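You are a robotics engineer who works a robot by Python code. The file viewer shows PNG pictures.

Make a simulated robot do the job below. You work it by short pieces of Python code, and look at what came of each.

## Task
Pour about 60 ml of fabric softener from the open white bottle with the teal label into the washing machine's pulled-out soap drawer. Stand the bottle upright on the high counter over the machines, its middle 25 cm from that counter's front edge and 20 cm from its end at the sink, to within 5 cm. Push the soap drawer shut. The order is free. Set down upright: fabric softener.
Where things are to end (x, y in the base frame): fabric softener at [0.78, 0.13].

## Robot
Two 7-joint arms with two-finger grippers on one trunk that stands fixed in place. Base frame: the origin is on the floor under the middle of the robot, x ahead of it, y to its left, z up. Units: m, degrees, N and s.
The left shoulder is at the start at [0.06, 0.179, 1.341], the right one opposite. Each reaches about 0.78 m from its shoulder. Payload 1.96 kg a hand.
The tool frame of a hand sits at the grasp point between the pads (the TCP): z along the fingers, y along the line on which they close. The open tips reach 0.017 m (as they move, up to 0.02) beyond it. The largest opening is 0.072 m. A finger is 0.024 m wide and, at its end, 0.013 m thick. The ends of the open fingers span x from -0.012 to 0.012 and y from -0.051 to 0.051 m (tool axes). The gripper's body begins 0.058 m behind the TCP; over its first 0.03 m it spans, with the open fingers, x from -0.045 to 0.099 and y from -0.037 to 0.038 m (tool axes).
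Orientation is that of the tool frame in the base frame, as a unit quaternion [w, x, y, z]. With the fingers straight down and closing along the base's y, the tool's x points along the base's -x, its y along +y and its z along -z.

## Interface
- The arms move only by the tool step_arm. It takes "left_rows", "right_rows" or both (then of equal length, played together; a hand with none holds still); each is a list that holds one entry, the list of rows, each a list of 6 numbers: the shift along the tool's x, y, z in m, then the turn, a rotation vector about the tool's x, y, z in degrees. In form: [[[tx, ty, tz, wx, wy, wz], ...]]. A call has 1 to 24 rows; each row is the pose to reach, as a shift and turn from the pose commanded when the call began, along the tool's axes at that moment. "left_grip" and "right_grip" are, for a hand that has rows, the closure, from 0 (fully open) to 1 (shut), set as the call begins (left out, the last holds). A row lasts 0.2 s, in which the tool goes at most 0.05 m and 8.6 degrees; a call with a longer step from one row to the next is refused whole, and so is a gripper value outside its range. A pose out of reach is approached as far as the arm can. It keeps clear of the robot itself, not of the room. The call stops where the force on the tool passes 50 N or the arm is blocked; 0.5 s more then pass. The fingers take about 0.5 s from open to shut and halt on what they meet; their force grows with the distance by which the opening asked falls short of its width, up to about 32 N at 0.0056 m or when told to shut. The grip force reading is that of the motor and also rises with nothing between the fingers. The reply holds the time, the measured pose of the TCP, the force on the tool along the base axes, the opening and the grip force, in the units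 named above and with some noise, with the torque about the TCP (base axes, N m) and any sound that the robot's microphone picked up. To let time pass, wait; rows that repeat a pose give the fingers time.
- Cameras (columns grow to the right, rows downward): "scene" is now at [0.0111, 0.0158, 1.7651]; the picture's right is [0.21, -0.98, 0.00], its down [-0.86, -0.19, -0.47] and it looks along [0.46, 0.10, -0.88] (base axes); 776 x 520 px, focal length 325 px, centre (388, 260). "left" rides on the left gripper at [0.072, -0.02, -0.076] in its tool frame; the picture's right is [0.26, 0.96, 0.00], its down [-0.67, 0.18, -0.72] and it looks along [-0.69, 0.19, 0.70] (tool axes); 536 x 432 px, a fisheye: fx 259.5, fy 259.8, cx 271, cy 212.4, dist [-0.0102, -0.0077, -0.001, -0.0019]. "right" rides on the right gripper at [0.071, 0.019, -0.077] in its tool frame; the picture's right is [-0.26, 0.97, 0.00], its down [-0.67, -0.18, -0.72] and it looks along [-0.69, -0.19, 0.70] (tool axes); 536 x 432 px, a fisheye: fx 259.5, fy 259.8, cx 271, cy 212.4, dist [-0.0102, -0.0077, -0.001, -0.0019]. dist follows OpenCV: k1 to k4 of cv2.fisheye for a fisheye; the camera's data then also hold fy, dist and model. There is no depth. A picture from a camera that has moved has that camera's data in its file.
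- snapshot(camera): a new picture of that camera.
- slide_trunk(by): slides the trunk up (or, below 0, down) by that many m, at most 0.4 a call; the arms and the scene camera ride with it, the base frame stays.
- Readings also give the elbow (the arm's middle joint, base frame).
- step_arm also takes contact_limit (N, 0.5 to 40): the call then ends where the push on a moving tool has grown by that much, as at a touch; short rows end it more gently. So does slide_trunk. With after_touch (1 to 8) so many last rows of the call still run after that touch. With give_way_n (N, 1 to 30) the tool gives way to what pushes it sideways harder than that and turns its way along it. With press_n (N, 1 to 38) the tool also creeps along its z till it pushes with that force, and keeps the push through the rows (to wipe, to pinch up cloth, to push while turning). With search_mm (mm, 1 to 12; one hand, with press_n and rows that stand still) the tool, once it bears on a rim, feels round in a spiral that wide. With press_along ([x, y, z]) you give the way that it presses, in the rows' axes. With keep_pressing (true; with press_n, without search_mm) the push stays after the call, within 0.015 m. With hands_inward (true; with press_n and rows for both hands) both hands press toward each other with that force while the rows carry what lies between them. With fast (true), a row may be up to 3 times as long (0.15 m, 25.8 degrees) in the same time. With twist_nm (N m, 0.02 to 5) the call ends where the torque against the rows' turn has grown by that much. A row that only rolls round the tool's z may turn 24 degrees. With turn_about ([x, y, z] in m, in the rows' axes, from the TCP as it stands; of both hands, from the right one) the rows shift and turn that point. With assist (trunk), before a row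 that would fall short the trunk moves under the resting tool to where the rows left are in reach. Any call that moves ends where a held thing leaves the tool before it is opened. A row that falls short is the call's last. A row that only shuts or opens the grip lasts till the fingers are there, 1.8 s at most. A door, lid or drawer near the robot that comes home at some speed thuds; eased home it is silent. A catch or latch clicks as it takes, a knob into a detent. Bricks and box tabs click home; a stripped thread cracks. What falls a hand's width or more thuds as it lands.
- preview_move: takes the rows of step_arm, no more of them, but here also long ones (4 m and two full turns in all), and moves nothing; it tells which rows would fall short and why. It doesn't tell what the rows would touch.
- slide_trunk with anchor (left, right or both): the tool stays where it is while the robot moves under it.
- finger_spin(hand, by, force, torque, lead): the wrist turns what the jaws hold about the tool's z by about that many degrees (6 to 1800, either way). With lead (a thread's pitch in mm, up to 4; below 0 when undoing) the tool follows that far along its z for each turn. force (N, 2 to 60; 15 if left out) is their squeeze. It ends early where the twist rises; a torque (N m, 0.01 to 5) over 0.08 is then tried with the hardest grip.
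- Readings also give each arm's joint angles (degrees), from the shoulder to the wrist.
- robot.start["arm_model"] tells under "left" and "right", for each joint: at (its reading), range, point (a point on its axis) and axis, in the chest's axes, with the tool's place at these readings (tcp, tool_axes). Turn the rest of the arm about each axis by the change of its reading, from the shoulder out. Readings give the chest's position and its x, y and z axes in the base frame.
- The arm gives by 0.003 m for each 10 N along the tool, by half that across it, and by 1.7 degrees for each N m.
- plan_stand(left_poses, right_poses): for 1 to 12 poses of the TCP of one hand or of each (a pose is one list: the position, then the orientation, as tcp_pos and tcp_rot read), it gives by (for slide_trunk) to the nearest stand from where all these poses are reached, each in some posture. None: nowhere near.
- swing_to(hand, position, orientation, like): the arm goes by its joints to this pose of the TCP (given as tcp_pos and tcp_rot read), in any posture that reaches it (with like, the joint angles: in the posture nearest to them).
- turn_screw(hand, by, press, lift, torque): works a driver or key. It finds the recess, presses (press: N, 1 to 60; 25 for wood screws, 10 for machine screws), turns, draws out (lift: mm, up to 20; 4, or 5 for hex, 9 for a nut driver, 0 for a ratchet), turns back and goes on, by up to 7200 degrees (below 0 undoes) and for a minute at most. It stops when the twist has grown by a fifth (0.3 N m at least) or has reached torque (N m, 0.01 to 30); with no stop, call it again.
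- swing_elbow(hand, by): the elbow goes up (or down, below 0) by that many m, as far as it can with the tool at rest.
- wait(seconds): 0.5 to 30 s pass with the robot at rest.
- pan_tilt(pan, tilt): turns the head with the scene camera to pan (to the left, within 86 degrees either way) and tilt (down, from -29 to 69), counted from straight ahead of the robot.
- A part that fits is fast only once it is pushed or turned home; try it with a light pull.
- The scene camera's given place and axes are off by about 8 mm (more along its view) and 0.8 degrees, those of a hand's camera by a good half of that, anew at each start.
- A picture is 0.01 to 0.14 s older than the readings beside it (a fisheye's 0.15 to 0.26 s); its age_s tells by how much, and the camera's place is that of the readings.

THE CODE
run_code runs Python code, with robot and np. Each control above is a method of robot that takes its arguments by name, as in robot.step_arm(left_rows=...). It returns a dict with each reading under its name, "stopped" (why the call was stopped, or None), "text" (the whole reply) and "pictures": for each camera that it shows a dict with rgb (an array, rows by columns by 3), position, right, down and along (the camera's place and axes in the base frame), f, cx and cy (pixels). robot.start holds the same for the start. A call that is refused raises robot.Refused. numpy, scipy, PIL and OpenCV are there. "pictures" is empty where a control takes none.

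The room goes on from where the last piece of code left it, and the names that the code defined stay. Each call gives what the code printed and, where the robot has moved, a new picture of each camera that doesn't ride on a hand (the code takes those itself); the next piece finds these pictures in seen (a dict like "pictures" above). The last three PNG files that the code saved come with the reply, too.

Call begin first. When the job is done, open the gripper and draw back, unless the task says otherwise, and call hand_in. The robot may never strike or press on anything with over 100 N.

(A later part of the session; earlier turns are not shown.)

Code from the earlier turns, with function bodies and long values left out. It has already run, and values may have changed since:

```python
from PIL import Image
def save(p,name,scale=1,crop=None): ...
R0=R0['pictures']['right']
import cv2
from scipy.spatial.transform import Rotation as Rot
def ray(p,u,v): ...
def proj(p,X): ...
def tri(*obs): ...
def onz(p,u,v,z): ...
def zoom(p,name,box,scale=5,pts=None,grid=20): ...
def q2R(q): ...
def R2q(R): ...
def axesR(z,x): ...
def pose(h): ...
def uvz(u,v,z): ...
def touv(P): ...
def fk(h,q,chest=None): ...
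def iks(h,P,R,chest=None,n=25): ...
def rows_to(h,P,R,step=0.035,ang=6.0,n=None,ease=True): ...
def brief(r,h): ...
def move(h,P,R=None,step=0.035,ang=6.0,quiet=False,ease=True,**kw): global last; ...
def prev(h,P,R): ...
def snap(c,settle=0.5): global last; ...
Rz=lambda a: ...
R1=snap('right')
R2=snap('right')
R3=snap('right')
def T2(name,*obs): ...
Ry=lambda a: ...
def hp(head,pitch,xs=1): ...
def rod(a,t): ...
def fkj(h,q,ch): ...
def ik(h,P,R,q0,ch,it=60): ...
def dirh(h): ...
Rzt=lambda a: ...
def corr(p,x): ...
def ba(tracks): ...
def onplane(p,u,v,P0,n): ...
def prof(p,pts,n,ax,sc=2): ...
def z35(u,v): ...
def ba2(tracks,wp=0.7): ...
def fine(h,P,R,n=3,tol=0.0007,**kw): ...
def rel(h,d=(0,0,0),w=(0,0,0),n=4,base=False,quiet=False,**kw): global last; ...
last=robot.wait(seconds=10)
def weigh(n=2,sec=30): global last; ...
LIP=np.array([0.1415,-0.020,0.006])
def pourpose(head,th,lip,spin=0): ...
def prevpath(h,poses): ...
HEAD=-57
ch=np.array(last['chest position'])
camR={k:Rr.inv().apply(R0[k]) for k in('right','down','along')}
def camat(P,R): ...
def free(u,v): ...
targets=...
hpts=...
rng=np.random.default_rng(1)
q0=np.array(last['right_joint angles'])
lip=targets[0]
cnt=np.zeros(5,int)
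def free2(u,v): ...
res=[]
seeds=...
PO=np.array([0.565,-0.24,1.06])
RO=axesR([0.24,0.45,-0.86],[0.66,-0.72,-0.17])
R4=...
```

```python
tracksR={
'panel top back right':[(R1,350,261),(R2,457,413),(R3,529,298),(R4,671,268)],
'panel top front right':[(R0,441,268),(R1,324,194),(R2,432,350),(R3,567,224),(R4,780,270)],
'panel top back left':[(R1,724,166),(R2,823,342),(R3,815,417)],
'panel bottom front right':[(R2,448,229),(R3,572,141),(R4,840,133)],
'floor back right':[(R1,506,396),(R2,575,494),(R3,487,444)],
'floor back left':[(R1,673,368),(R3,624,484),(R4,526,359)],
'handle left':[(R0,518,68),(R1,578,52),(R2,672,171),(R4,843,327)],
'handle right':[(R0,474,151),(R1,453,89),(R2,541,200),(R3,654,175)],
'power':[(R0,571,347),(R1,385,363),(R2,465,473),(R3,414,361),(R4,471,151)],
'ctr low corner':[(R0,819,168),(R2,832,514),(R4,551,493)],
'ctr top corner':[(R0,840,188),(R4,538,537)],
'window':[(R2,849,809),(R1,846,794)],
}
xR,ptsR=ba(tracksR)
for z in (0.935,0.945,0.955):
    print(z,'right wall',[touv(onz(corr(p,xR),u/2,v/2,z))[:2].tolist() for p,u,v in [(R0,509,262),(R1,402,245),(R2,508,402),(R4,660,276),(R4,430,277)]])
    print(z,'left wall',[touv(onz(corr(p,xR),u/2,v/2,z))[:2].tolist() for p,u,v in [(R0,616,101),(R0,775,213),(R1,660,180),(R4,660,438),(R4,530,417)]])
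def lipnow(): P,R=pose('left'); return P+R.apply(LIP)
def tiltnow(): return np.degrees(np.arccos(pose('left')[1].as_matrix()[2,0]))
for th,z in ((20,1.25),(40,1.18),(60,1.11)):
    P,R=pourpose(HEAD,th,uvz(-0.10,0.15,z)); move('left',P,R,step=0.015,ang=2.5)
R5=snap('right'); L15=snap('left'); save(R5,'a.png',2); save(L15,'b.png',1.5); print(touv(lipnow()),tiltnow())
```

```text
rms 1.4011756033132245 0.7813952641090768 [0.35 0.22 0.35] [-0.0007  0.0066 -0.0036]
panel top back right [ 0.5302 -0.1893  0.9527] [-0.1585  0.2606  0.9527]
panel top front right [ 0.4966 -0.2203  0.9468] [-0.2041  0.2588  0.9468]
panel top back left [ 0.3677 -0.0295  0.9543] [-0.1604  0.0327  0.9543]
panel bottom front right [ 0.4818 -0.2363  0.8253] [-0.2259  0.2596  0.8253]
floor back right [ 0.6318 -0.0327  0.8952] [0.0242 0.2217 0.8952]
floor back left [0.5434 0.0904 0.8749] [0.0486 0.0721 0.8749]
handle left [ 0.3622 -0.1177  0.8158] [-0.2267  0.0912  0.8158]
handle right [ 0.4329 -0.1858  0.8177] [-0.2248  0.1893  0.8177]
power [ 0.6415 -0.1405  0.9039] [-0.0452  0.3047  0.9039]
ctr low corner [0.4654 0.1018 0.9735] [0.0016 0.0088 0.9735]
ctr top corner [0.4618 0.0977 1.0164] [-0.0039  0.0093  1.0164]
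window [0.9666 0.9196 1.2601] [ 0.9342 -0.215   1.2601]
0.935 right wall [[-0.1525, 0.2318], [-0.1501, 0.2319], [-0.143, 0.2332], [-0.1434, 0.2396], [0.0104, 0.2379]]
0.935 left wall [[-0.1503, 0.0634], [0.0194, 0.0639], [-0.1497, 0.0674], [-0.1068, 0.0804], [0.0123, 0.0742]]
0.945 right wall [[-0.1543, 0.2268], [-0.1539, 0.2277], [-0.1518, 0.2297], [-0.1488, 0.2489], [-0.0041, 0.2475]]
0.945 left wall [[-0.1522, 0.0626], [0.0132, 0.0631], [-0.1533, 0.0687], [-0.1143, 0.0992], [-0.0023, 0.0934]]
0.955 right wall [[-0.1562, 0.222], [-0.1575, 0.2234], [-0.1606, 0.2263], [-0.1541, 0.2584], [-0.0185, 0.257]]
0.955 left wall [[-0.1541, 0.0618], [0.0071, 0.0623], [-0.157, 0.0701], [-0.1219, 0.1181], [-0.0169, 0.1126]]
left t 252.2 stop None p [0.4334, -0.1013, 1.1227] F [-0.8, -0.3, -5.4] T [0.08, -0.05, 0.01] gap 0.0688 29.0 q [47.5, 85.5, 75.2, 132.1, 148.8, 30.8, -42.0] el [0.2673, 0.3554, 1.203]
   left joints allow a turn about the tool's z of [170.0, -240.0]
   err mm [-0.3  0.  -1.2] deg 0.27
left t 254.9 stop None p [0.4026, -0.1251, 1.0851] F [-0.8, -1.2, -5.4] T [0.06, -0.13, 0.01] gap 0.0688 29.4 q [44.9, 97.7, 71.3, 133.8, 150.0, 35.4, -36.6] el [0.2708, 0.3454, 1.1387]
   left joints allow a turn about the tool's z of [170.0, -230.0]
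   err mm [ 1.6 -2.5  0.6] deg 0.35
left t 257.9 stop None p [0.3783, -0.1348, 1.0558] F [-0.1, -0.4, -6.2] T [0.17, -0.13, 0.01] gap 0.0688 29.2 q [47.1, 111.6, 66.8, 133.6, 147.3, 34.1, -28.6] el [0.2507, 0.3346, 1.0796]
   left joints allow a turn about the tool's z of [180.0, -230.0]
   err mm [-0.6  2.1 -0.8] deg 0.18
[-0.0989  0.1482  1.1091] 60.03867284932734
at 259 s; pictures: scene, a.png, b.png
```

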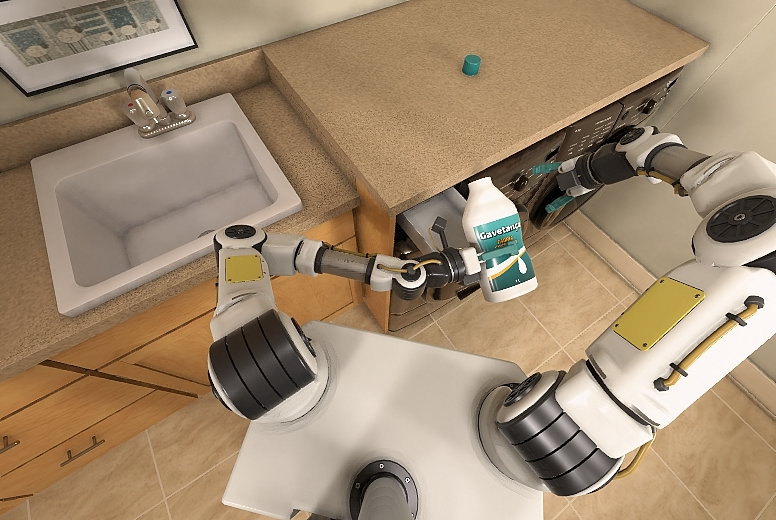

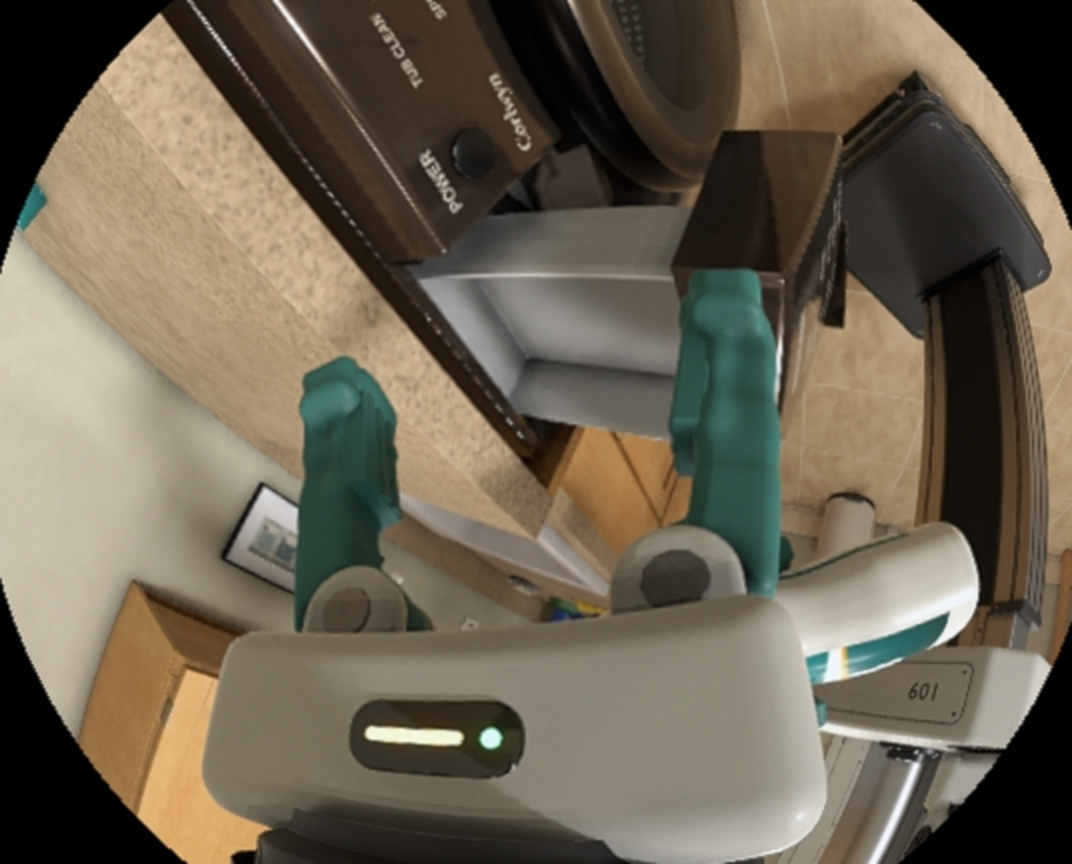

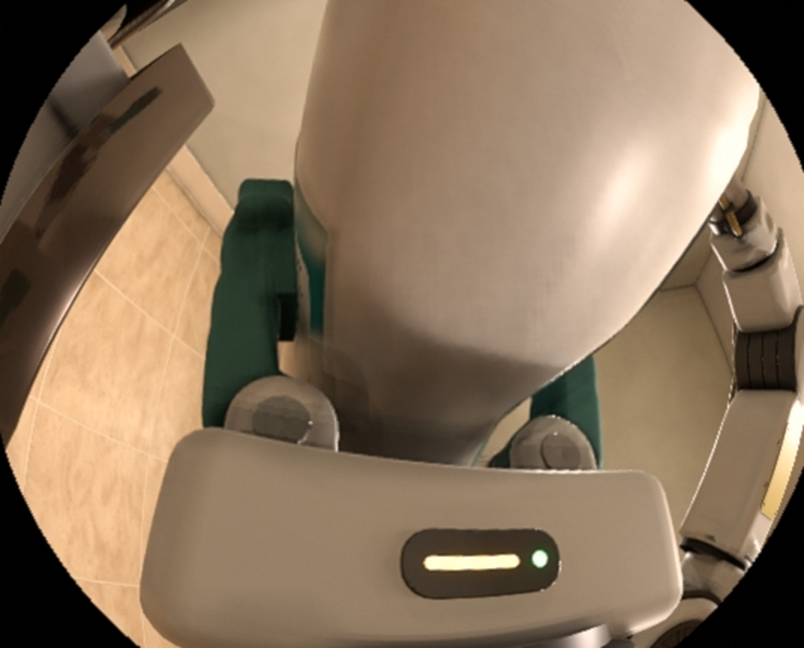

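```python
W60=weigh(1)
def tstep(dth,dlip=(0,0,0),n=3,hold=0):
    global last
    R=pose('left')[1];d=R.inv().apply(dlip)
    rows=[list(map(float,np.r_[d*(i+1)/n,0,0,-dth*(i+1)/n])) for i in range(n)]
    rows+= [rows[-1]]*hold
    last=robot.step_arm(left_rows=[rows],turn_about=list(map(float,LIP)))
    if last['stopped']: brief(last,'left')
    return last
traymask=np.zeros((432,536),np.uint8);cv2.fillPoly(traymask,[np.array([[245,143],[332,143],[332,184],[265,176]])],1);traymask=traymask>0
def blur(p): return cv2.GaussianBlur(p['rgb'].astype(np.float32),(0,0),1.0)
def diffscore(p,ref):
    a,b=blur(p),blur(ref);d=a-b*np.median(a[traymask]/b[traymask],axis=0)
    return float(np.abs(d[traymask]).max())
def lipz(th): return np.interp(th,[60,70,75,80,83],[1.11,1.06,1.04,1.02,1.012])
log=[]
def creep(to,dth=0.5,sec=1.0,thr=14):
    global last
    ref=snap('right',0)
    while tiltnow()<to:
        th=tiltnow();e=uvz(-0.095,0.149,lipz(th+dth))-lipnow();e=np.clip(e*0.7,-0.004,0.004)
        tstep(dth,e)
        if last['stopped']: break
        p=snap('right',sec);sc=diffscore(p,ref);ref=p
        log.append((last['t'],tiltnow(),last['left_mean force'][2],sc))
        print(last['t'],round(tiltnow(),2),touv(lipnow()),last['left_mean force'],round(sc,1))
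        if sc>thr: break
    return p
p=creep(70)
save(p,'a.png',2)
```

```text
weigh [-5.99] [-0.01 -0.03 -5.99]
290.8 60.47 [-0.0967  0.1479  1.1099] [0.23, -0.11, -6.13] 4.8
293.0 60.95 [-0.0951  0.15    1.105 ] [0.16, 0.0, -6.03] 2.2
294.8 61.27 [-0.0958  0.148   1.1043] [0.11, 0.29, -6.1] 3.5
296.7 61.94 [-0.0956  0.1494  1.1029] [-0.01, -0.17, -6.17] 3.2
298.4 62.3 [-0.0935  0.1499  1.0983] [0.1, 0.15, -6.05] 2.7
300.1 63.01 [-0.0947  0.1509  1.0975] [0.09, 0.07, -5.96] 2.2
301.9 63.45 [-0.0942  0.1489  1.0938] [-0.05, -0.04, -5.83] 5.4
303.7 63.9 [-0.096   0.1486  1.0912] [0.03, 0.08, -6.1] 2.6
305.6 64.37 [-0.0954  0.149   1.0884] [-0.04, -0.05, -6.06] 2.6
307.4 65.04 [-0.0961  0.1488  1.0866] [-0.17, 0.03, -6.17] 3.0
309.4 65.36 [-0.0957  0.1492  1.0837] [-0.11, -0.06, -5.86] 2.6
311.3 65.89 [-0.0944  0.149   1.0818] [-0.06, -0.2, -6.23] 2.0
313.0 66.4 [-0.0942  0.1493  1.0795] [0.06, -0.12, -6.08] 2.1
314.9 67.04 [-0.0944  0.1494  1.0769] [0.13, 0.07, -6.03] 2.8
316.7 67.32 [-0.0949  0.1473  1.0745] [0.15, 0.26, -6.0] 4.1
318.6 68.19 [-0.0955  0.1483  1.0694] [-0.09, 0.16, -5.84] 4.5
320.4 68.54 [-0.0967  0.1489  1.0684] [0.23, 0.26, -5.95] 2.4
322.5 68.9 [-0.0935  0.1491  1.0661] [0.04, -0.24, -5.96] 5.0
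324.3 69.62 [-0.0945  0.1514  1.0649] [0.27, 0.41, -5.93] 5.8
326.2 70.01 [-0.0954  0.1483  1.0594] [0.3, 0.03, -6.2] 4.0
at 326 s; pictures: scene, a.png
```

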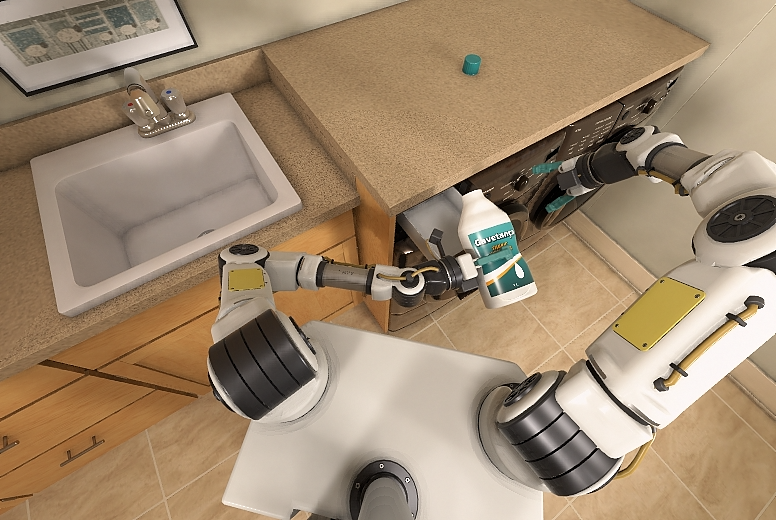

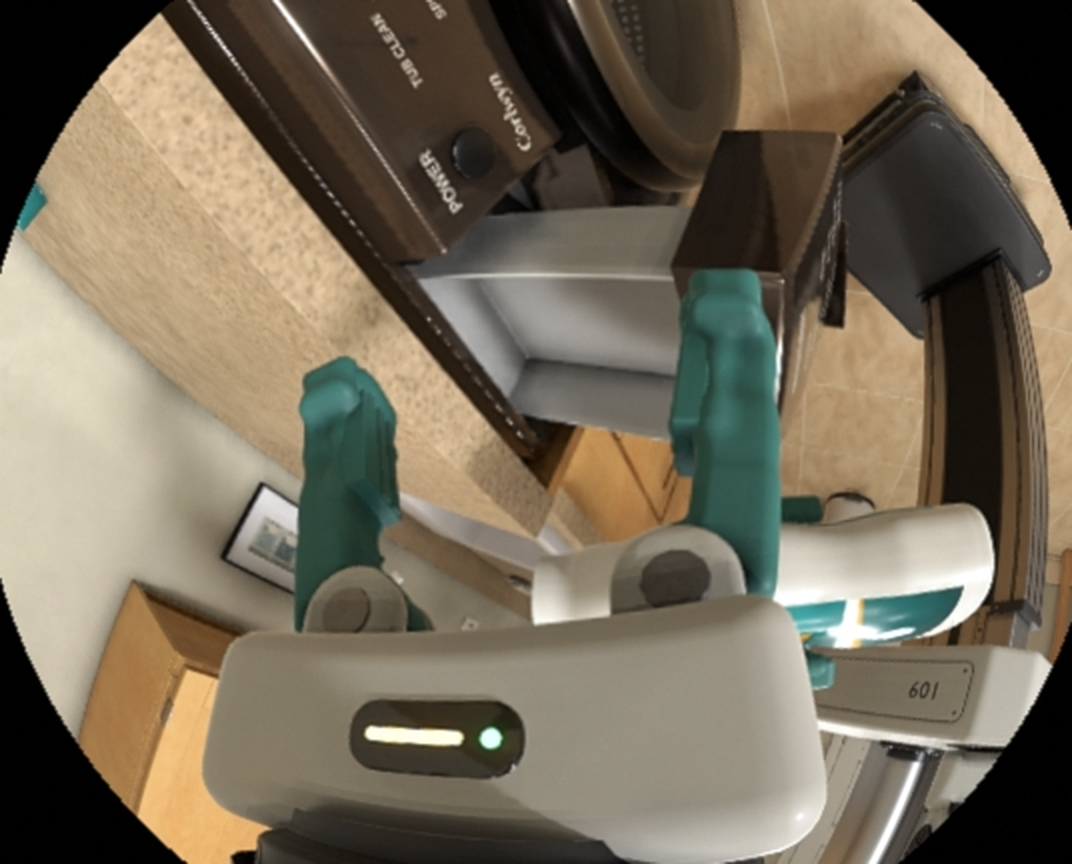

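```python
traymask=np.zeros((432,536),np.uint8);cv2.fillPoly(traymask,[np.array([[245,143],[332,143],[332,212],[268,204]])],1);traymask=traymask>0
l=lipnow(); zoom(corr(p,xR),'b.png',(200,110,440,330),4,pts=[l]+[[l[0],l[1],z] for z in np.arange(.88,1.05,.02)],grid=0)
p=creep(78,dth=0.4,sec=1.5,thr=12)
save(p,'a.png',2); save(snap('left',0),'c.png',1.5)
```

```text
328.6 70.43 [-0.0954  0.1483  1.059 ] [-0.08, 0.01, -6.12] 3.0
330.9 70.81 [-0.0943  0.1498  1.0572] [-0.1, 0.0, -6.03] 2.8
333.2 71.09 [-0.0953  0.1491  1.0549] [-0.1, 0.08, -5.86] 4.1
335.7 71.77 [-0.0968  0.148   1.0549] [0.04, 0.03, -6.08] 3.3
338.1 72.31 [-0.0935  0.1492  1.0525] [-0.19, -0.1, -6.1] 3.2
340.5 72.31 [-0.0952  0.149   1.0502] [0.13, -0.13, -6.07] 3.8
342.8 73.07 [-0.0958  0.1489  1.0496] [0.02, -0.26, -5.87] 4.3
345.1 73.35 [-0.0939  0.1478  1.0484] [0.02, 0.15, -6.12] 2.9
347.7 73.74 [-0.0946  0.1487  1.044 ] [-0.07, -0.01, -6.05] 4.0
350.3 74.23 [-0.0961  0.1492  1.0437] [-0.07, 0.05, -6.21] 2.7
352.7 74.45 [-0.0942  0.149   1.0433] [-0.04, -0.09, -5.93] 2.8
354.9 74.95 [-0.0948  0.1514  1.0416] [-0.13, 0.15, -6.02] 3.7
357.3 75.38 [-0.0948  0.1477  1.0392] [0.01, -0.14, -5.93] 7.4
359.6 75.76 [-0.0947  0.1488  1.0372] [0.08, 0.12, -6.05] 4.4
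361.8 76.14 [-0.0945  0.149   1.0363] [0.13, -0.18, -5.99] 3.5
364.0 76.61 [-0.0965  0.1485  1.034 ] [0.11, -0.18, -6.15] 3.4
366.4 77.1 [-0.0954  0.1499  1.0345] [-0.04, 0.1, -5.97] 3.3
368.7 77.1 [-0.0952  0.1488  1.0294] [-0.12, 0.02, -5.69] 4.7
371.1 77.77 [-0.0961  0.1489  1.0304] [0.0, -0.04, -5.97] 4.1
373.7 78.15 [-0.0941  0.1507  1.0299] [-0.02, 0.07, -5.96] 2.2
at 374 s; pictures: scene, b.png, a.png, c.png
```

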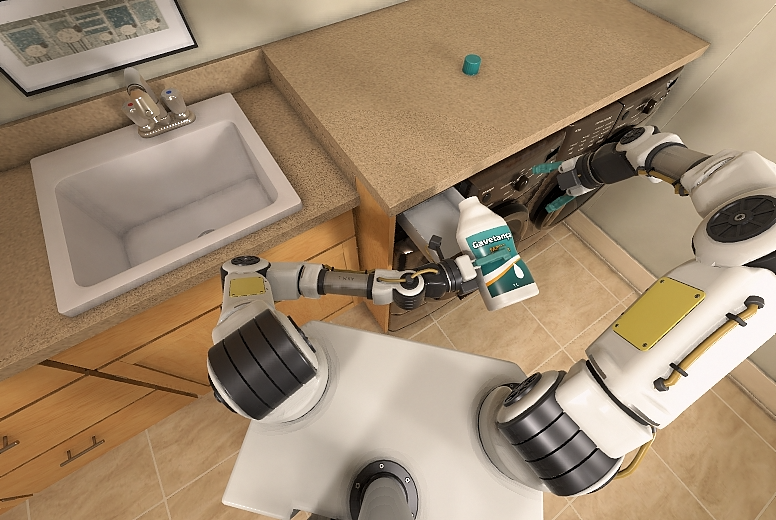

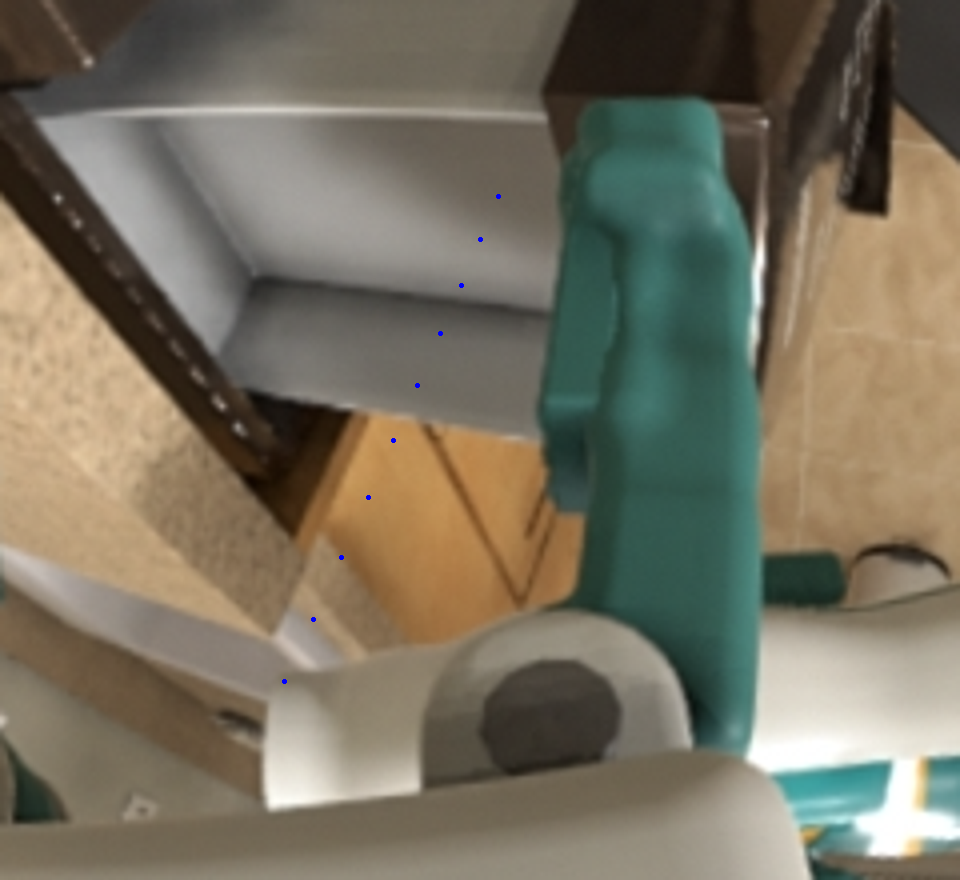

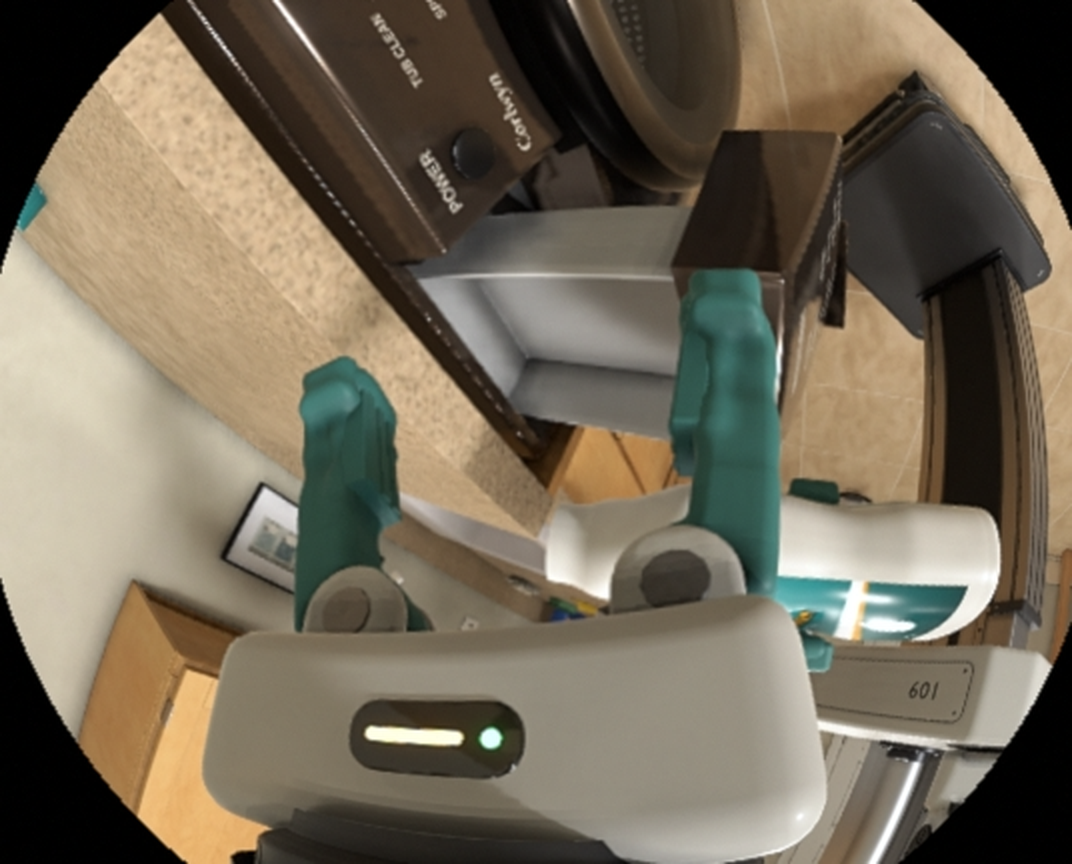

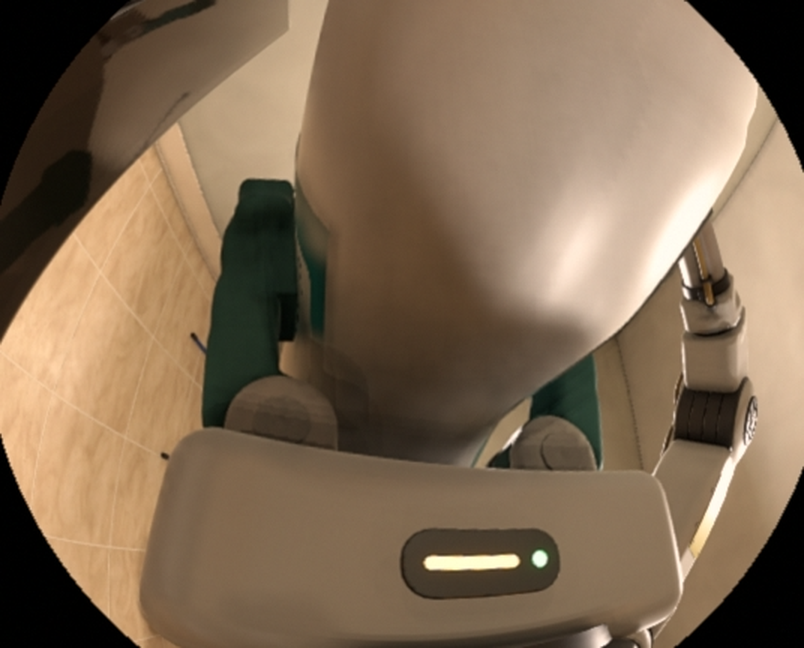

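```python
def lipz(th): return np.interp(th,[60,70,75,80,83,86],[1.11,1.06,1.04,1.022,1.014,1.008])
def creep(to,dth=0.5,sec=1.0,thr=14):
    global last
    ref=snap('right',0)
    while tiltnow()<to:
        th=tiltnow();e=uvz(-0.089,0.149,lipz(th+dth))-lipnow();e=np.clip(e*0.5,-0.003,0.003)
        tstep(dth,e)
        if last['stopped']: break
        p=snap('right',sec);sc=diffscore(p,ref);ref=p
        log.append((last['t'],tiltnow(),last['left_mean force'][2],sc))
        print(last['t'],round(tiltnow(),2),touv(lipnow()),last['left_mean force'],round(sc,1))
        if sc>thr or last['left_mean force'][2]>-5.6: break
    return p
dry=p
p=creep(82,dth=0.3,sec=2,thr=10)
zoom(p,'a.png',(200,110,440,330),4,grid=0)
```

```text
376.4 78.18 [-0.0927  0.1483  1.0279] [-0.2, 0.27, -5.89] 4.0
379.4 78.71 [-0.09    0.1481  1.0264] [-0.02, -0.09, -5.78] 8.9
382.4 78.99 [-0.0901  0.1486  1.0264] [0.17, 0.08, -5.95] 3.4
385.2 79.19 [-0.0879  0.1483  1.0247] [0.13, -0.01, -5.8] 3.9
388.0 79.73 [-0.09    0.1493  1.0245] [-0.19, 0.09, -5.89] 4.6
390.7 79.73 [-0.0891  0.1496  1.025 ] [-0.07, -0.16, -6.06] 2.3
393.7 80.36 [-0.0885  0.1498  1.0212] [-0.09, -0.09, -5.98] 2.5
396.6 80.58 [-0.0891  0.1502  1.0219] [0.1, 0.17, -6.15] 3.4
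399.5 80.69 [-0.0885  0.1481  1.021 ] [-0.05, 0.02, -5.99] 3.6
402.2 81.17 [-0.0886  0.1494  1.0198] [0.01, 0.03, -5.98] 3.9
404.8 81.17 [-0.0886  0.1494  1.0198] [0.09, 0.16, -6.03] 1.9
407.6 81.8 [-0.0892  0.1484  1.0188] [-0.08, -0.06, -5.98] 3.4
410.3 81.8 [-0.0901  0.1489  1.0186] [-0.09, -0.13, -5.78] 6.4
413.2 82.36 [-0.088   0.1488  1.0148] [-0.09, 0.08, -6.05] 5.6
at 413 s; pictures: scene, a.png
```

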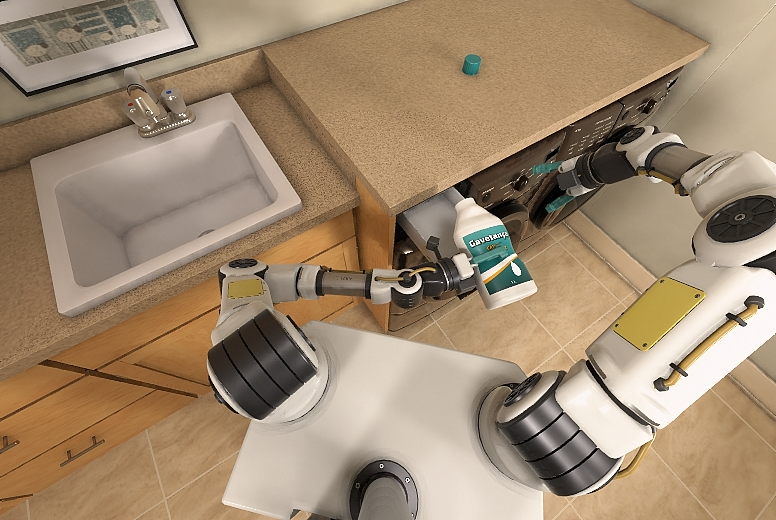

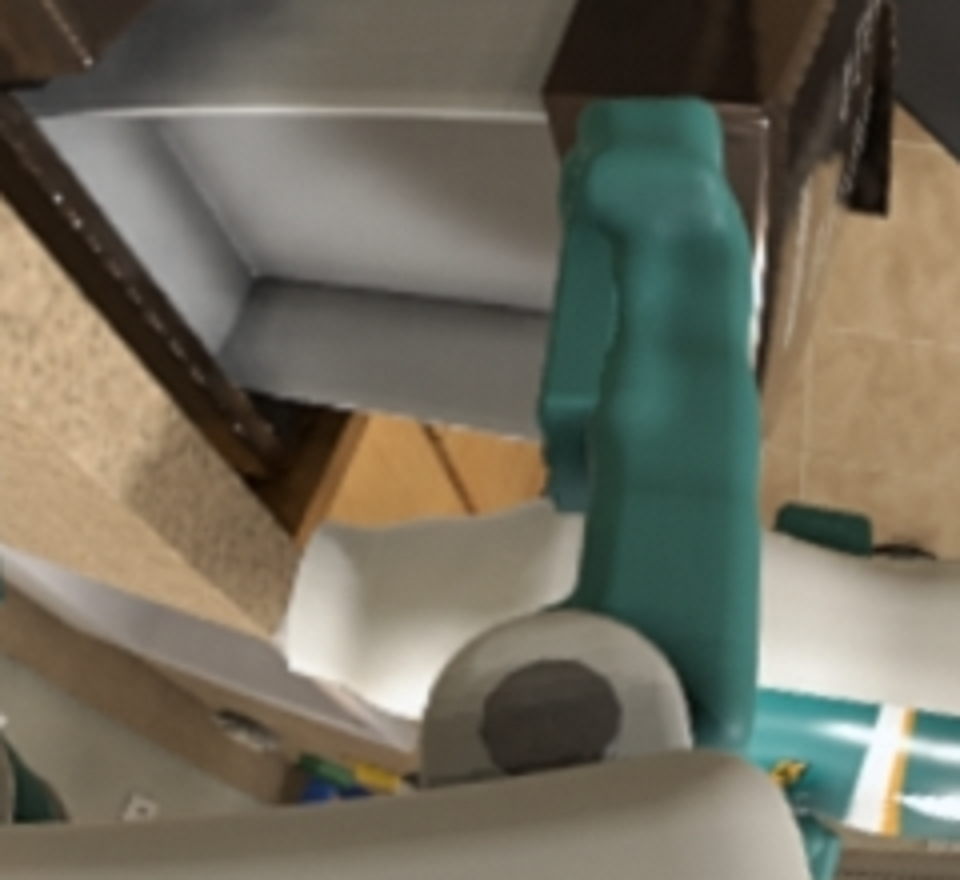

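```python
last=robot.wait(seconds=8);print(last['left_mean force'])
if last['left_mean force'][2]<-5.85:
    p=creep(85,dth=0.3,sec=2,thr=10)
zoom(p,'a.png',(200,110,440,330),4,grid=0)
```

```text
[-0.02, 0.03, -6.01]
424.0 82.5 [-0.0885  0.1502  1.0161] [0.15, 0.22, -5.85] 3.0
426.8 82.77 [-0.0899  0.1491  1.0149] [0.09, 0.12, -6.07] 3.7
429.9 83.04 [-0.0894  0.1487  1.0145] [0.07, -0.05, -5.91] 5.3
432.6 83.46 [-0.0889  0.1497  1.0144] [-0.08, -0.06, -6.09] 3.6
435.3 83.58 [-0.0883  0.1493  1.0135] [-0.07, 0.0, -5.92] 41.5
at 435 s; pictures: scene, a.png
```

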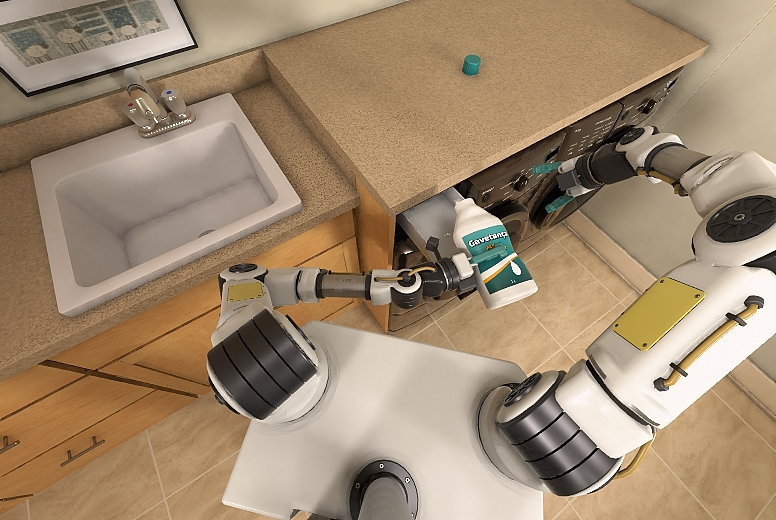

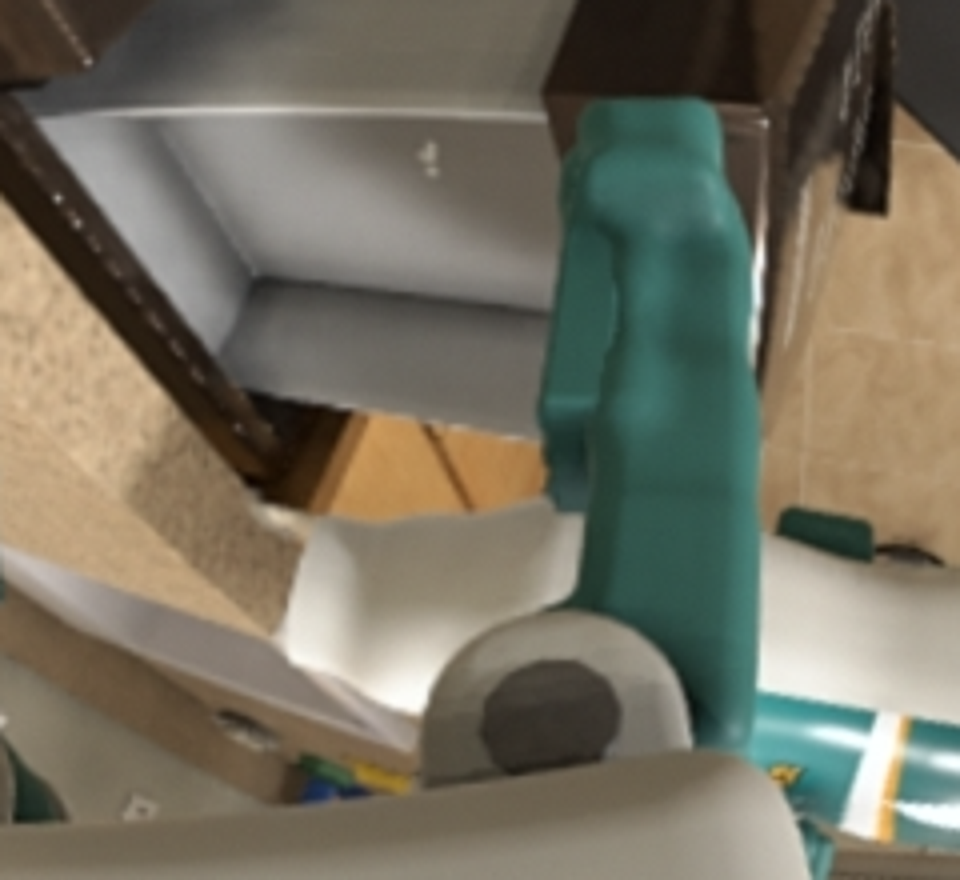

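```python
def sheet(ps,name,box=(220,120,350,300),scale=2.6,cols=4):
    w=int((box[2]-box[0])*scale);h=int((box[3]-box[1])*scale)
    im=Image.new('RGB',(w*min(cols,len(ps)),h*int(np.ceil(len(ps)/cols))))
    for i,p in enumerate(ps): im.paste(Image.fromarray(p['rgb']).crop(box).resize((w,h),Image.BICUBIC),(w*(i%cols),h*(i//cols)))
    im.save(name)
ps=[];ws=[]
for i in range(4):
    ps.append(snap('right',2.5));ws.append(-last['left_mean force'][2]);print(last['t'],round(tiltnow(),2),last['left_mean force'])
    if ws[-1]<5.55: tstep(-4,(0,0,0.012));print('back');break
sheet(ps,'a.png')
```

```text
437.8 83.58 [0.06, -0.08, -6.05]
440.3 83.58 [-0.01, -0.11, -5.98]
442.8 83.58 [0.08, 0.02, -6.12]
445.3 83.58 [-0.05, 0.17, -5.99]
at 445 s; pictures: scene, a.png
```

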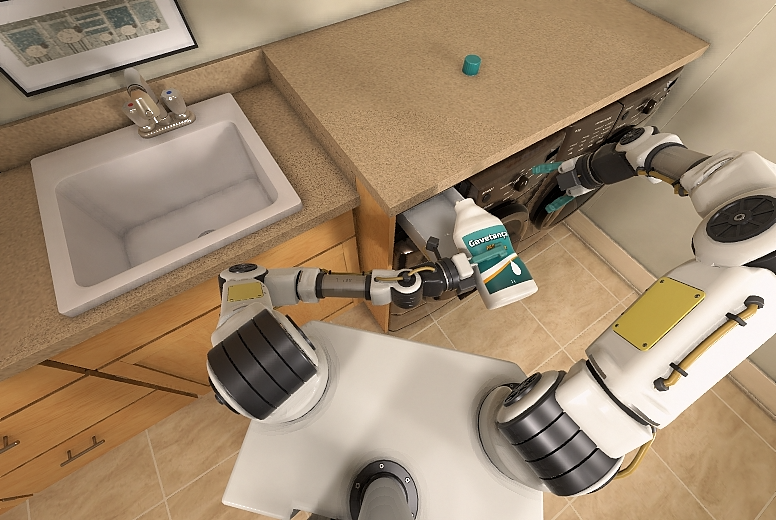

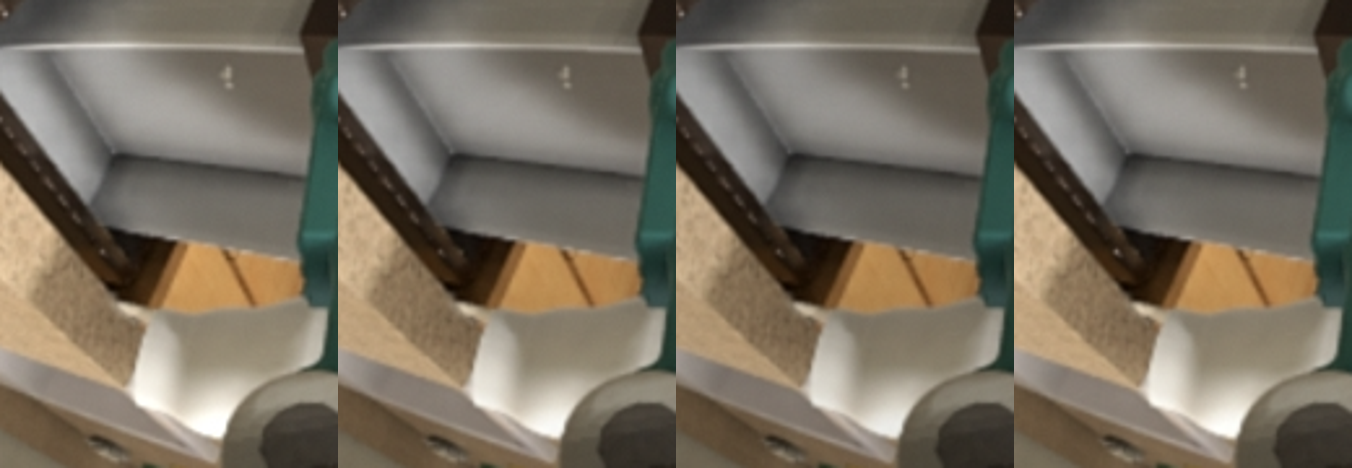

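```python
print('landing',touv(onz(corr(ps[-1],xR),307,149,0.88)))
def watch(n,sec,stop=5.5):
    ps=[];ws=[]
    for i in range(n):
        ps.append(snap('right',sec));ws.append(-last['left_mean force'][2]);print(last['t'],round(tiltnow(),2),last['left_mean force']);wl.append((last['t'],sec,tiltnow(),ws[-1]))
        if ws[-1]<stop-0.15 or (len(ws)>1 and np.mean(ws[-2:])<stop): tstep(-4,(0,0,0.012));print('back');break
    return ps
wl=[]
tstep(0.6,(0,0,-0.001))
ps=watch(4,2.5,5.6)
sheet(ps,'a.png')
```

```text
landing [-0.0741  0.1652  0.88  ]
448.5 84.32 [0.14, 0.11, -5.91]
451.2 84.32 [0.17, 0.12, -6.14]
453.8 84.32 [0.0, 0.09, -5.99]
456.4 84.32 [0.09, 0.02, -5.95]
at 456 s; pictures: scene, a.png
```

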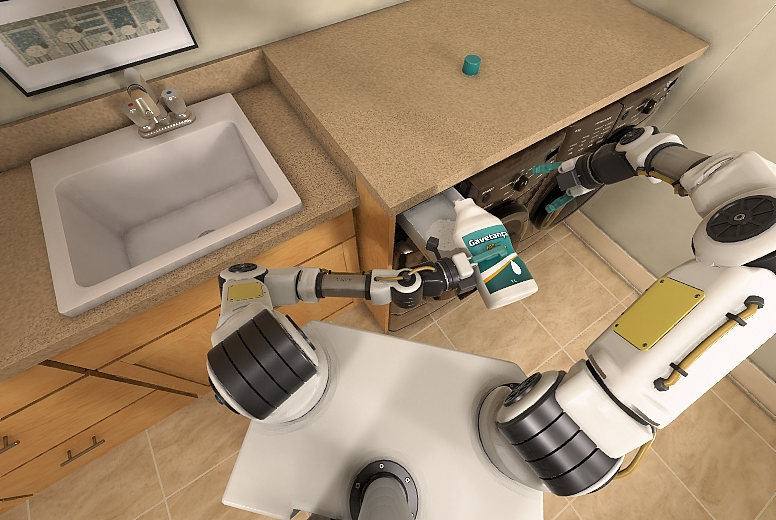

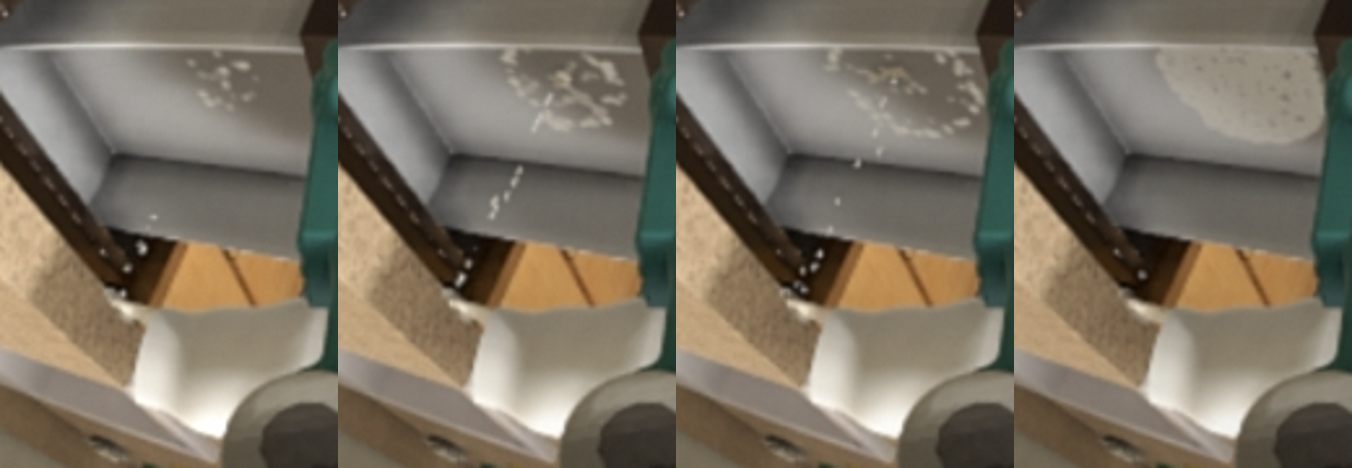

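```python
ps=watch(4,6,5.55)
sheet(ps,'a.png')
```

```text
462.4 84.32 [-0.02, 0.01, -5.93]
468.4 84.32 [-0.11, 0.02, -5.88]
474.4 84.32 [-0.06, 0.02, -5.78]
480.4 84.32 [0.04, 0.0, -5.93]
at 480 s; pictures: scene, a.png
```

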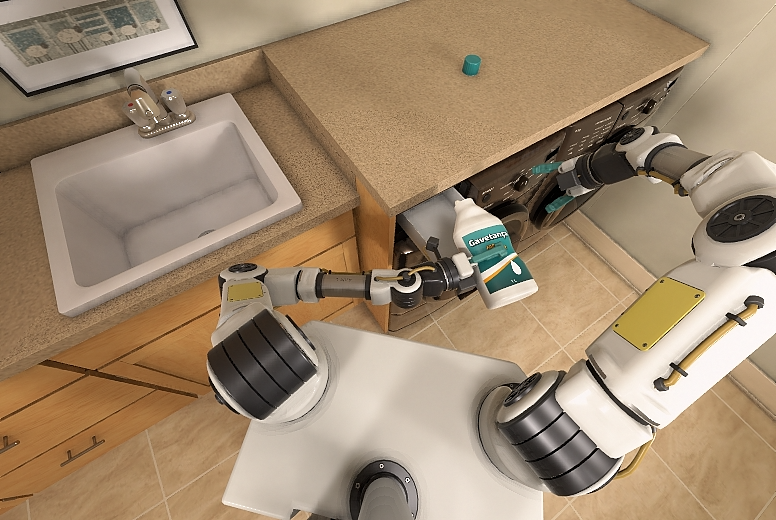

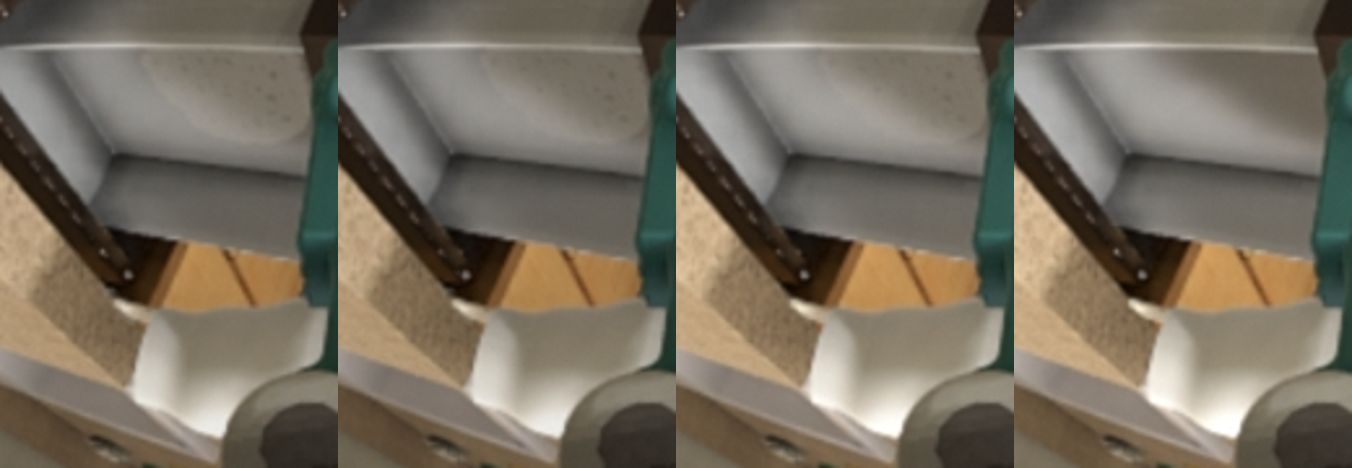

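```python
W1=weigh(1);p=snap('right',0);sc=robot.snapshot(camera='scene')['pictures']['scene']
sheet([dry,p],'a.png',scale=4.5)
zoom(sc,'b.png',(380,160,540,320),6,grid=0)
print(tiltnow(),(6.0-W1)/9.81*1000)
for q in (dry,p): print([q['rgb'][v-2:v+3,u-2:u+3].reshape(-1,3).mean(0).round().tolist() for u,v in [(310,150),(270,150),(280,175),(325,178),(300,200),(245,165)]])
```

```text
weigh [-5.89] [ 0.01  0.02 -5.89]
84.32194920084822 11.213047910295648
[[104.0, 96.0, 85.0], [157.0, 155.0, 150.0], [131.0, 128.0, 124.0], [140.0, 135.0, 128.0], [109.0, 105.0, 98.0], [129.0, 128.0, 125.0]]
[[98.0, 90.0, 79.0], [146.0, 144.0, 140.0], [123.0, 121.0, 117.0], [132.0, 127.0, 121.0], [103.0, 99.0, 92.0], [122.0, 121.0, 119.0]]
at 510 s; pictures: scene, a.png, b.png
```

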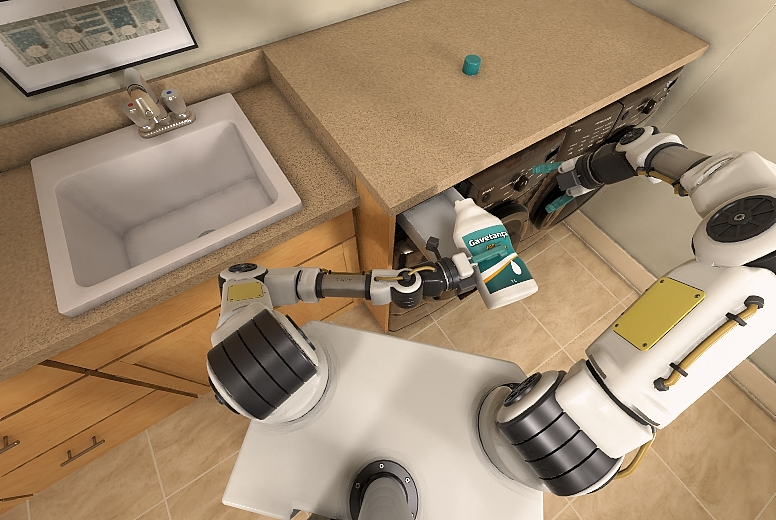

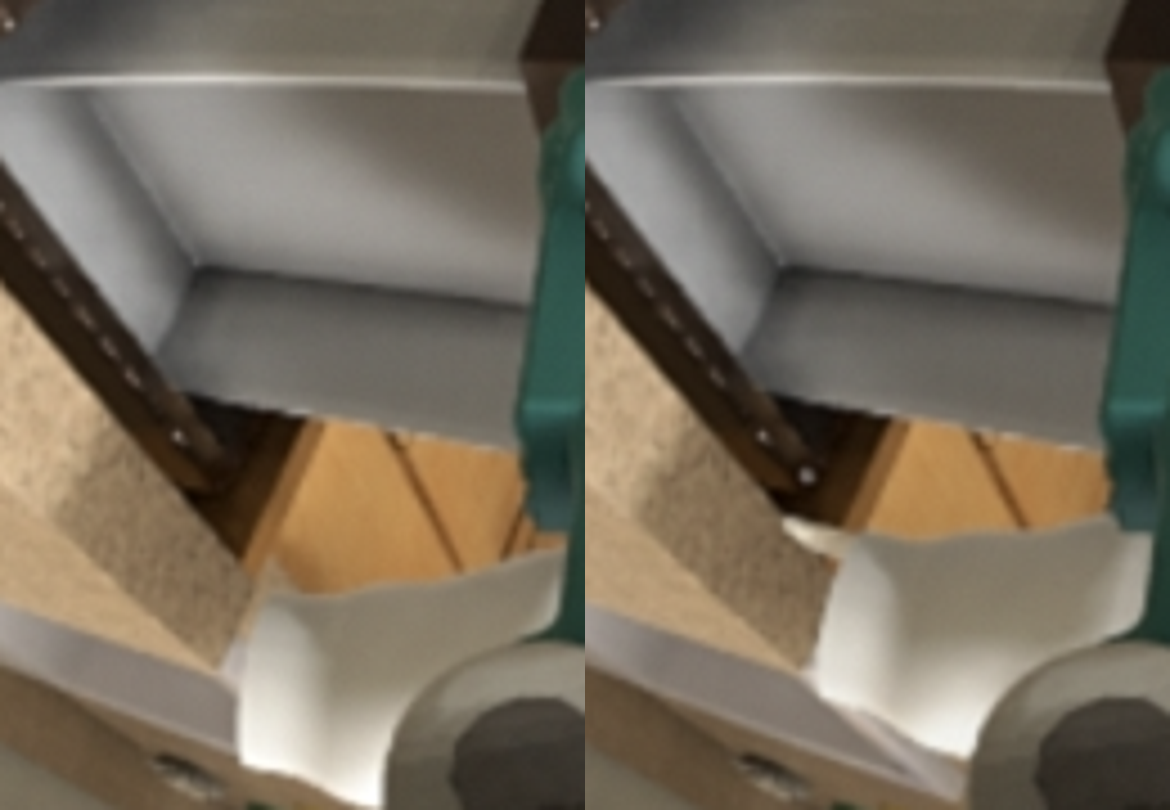

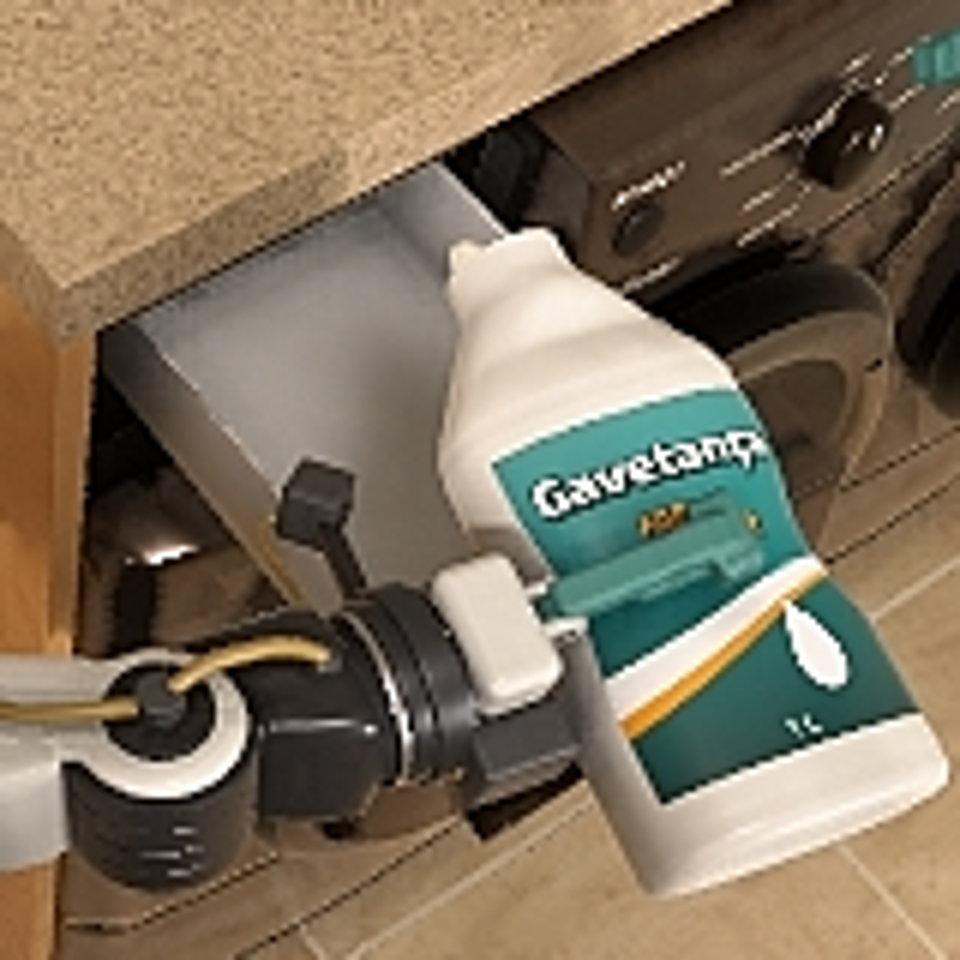

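```python
tstep(0.9,(0,0,-0.002))
ps=watch(4,3,5.52)
if tiltnow()>84: ps+=watch(4,5,5.52)
sheet(ps,'a.png'); print(touv(lipnow()))
```

```text
514.4 85.13 [-0.06, 0.0, -5.72]
517.5 85.13 [-0.04, -0.07, -5.56]
520.7 85.13 [0.11, -0.04, -5.58]
523.9 85.13 [0.04, -0.14, -5.41]
back
[-0.0894  0.148   1.0226]
at 525 s; pictures: scene, a.png
```

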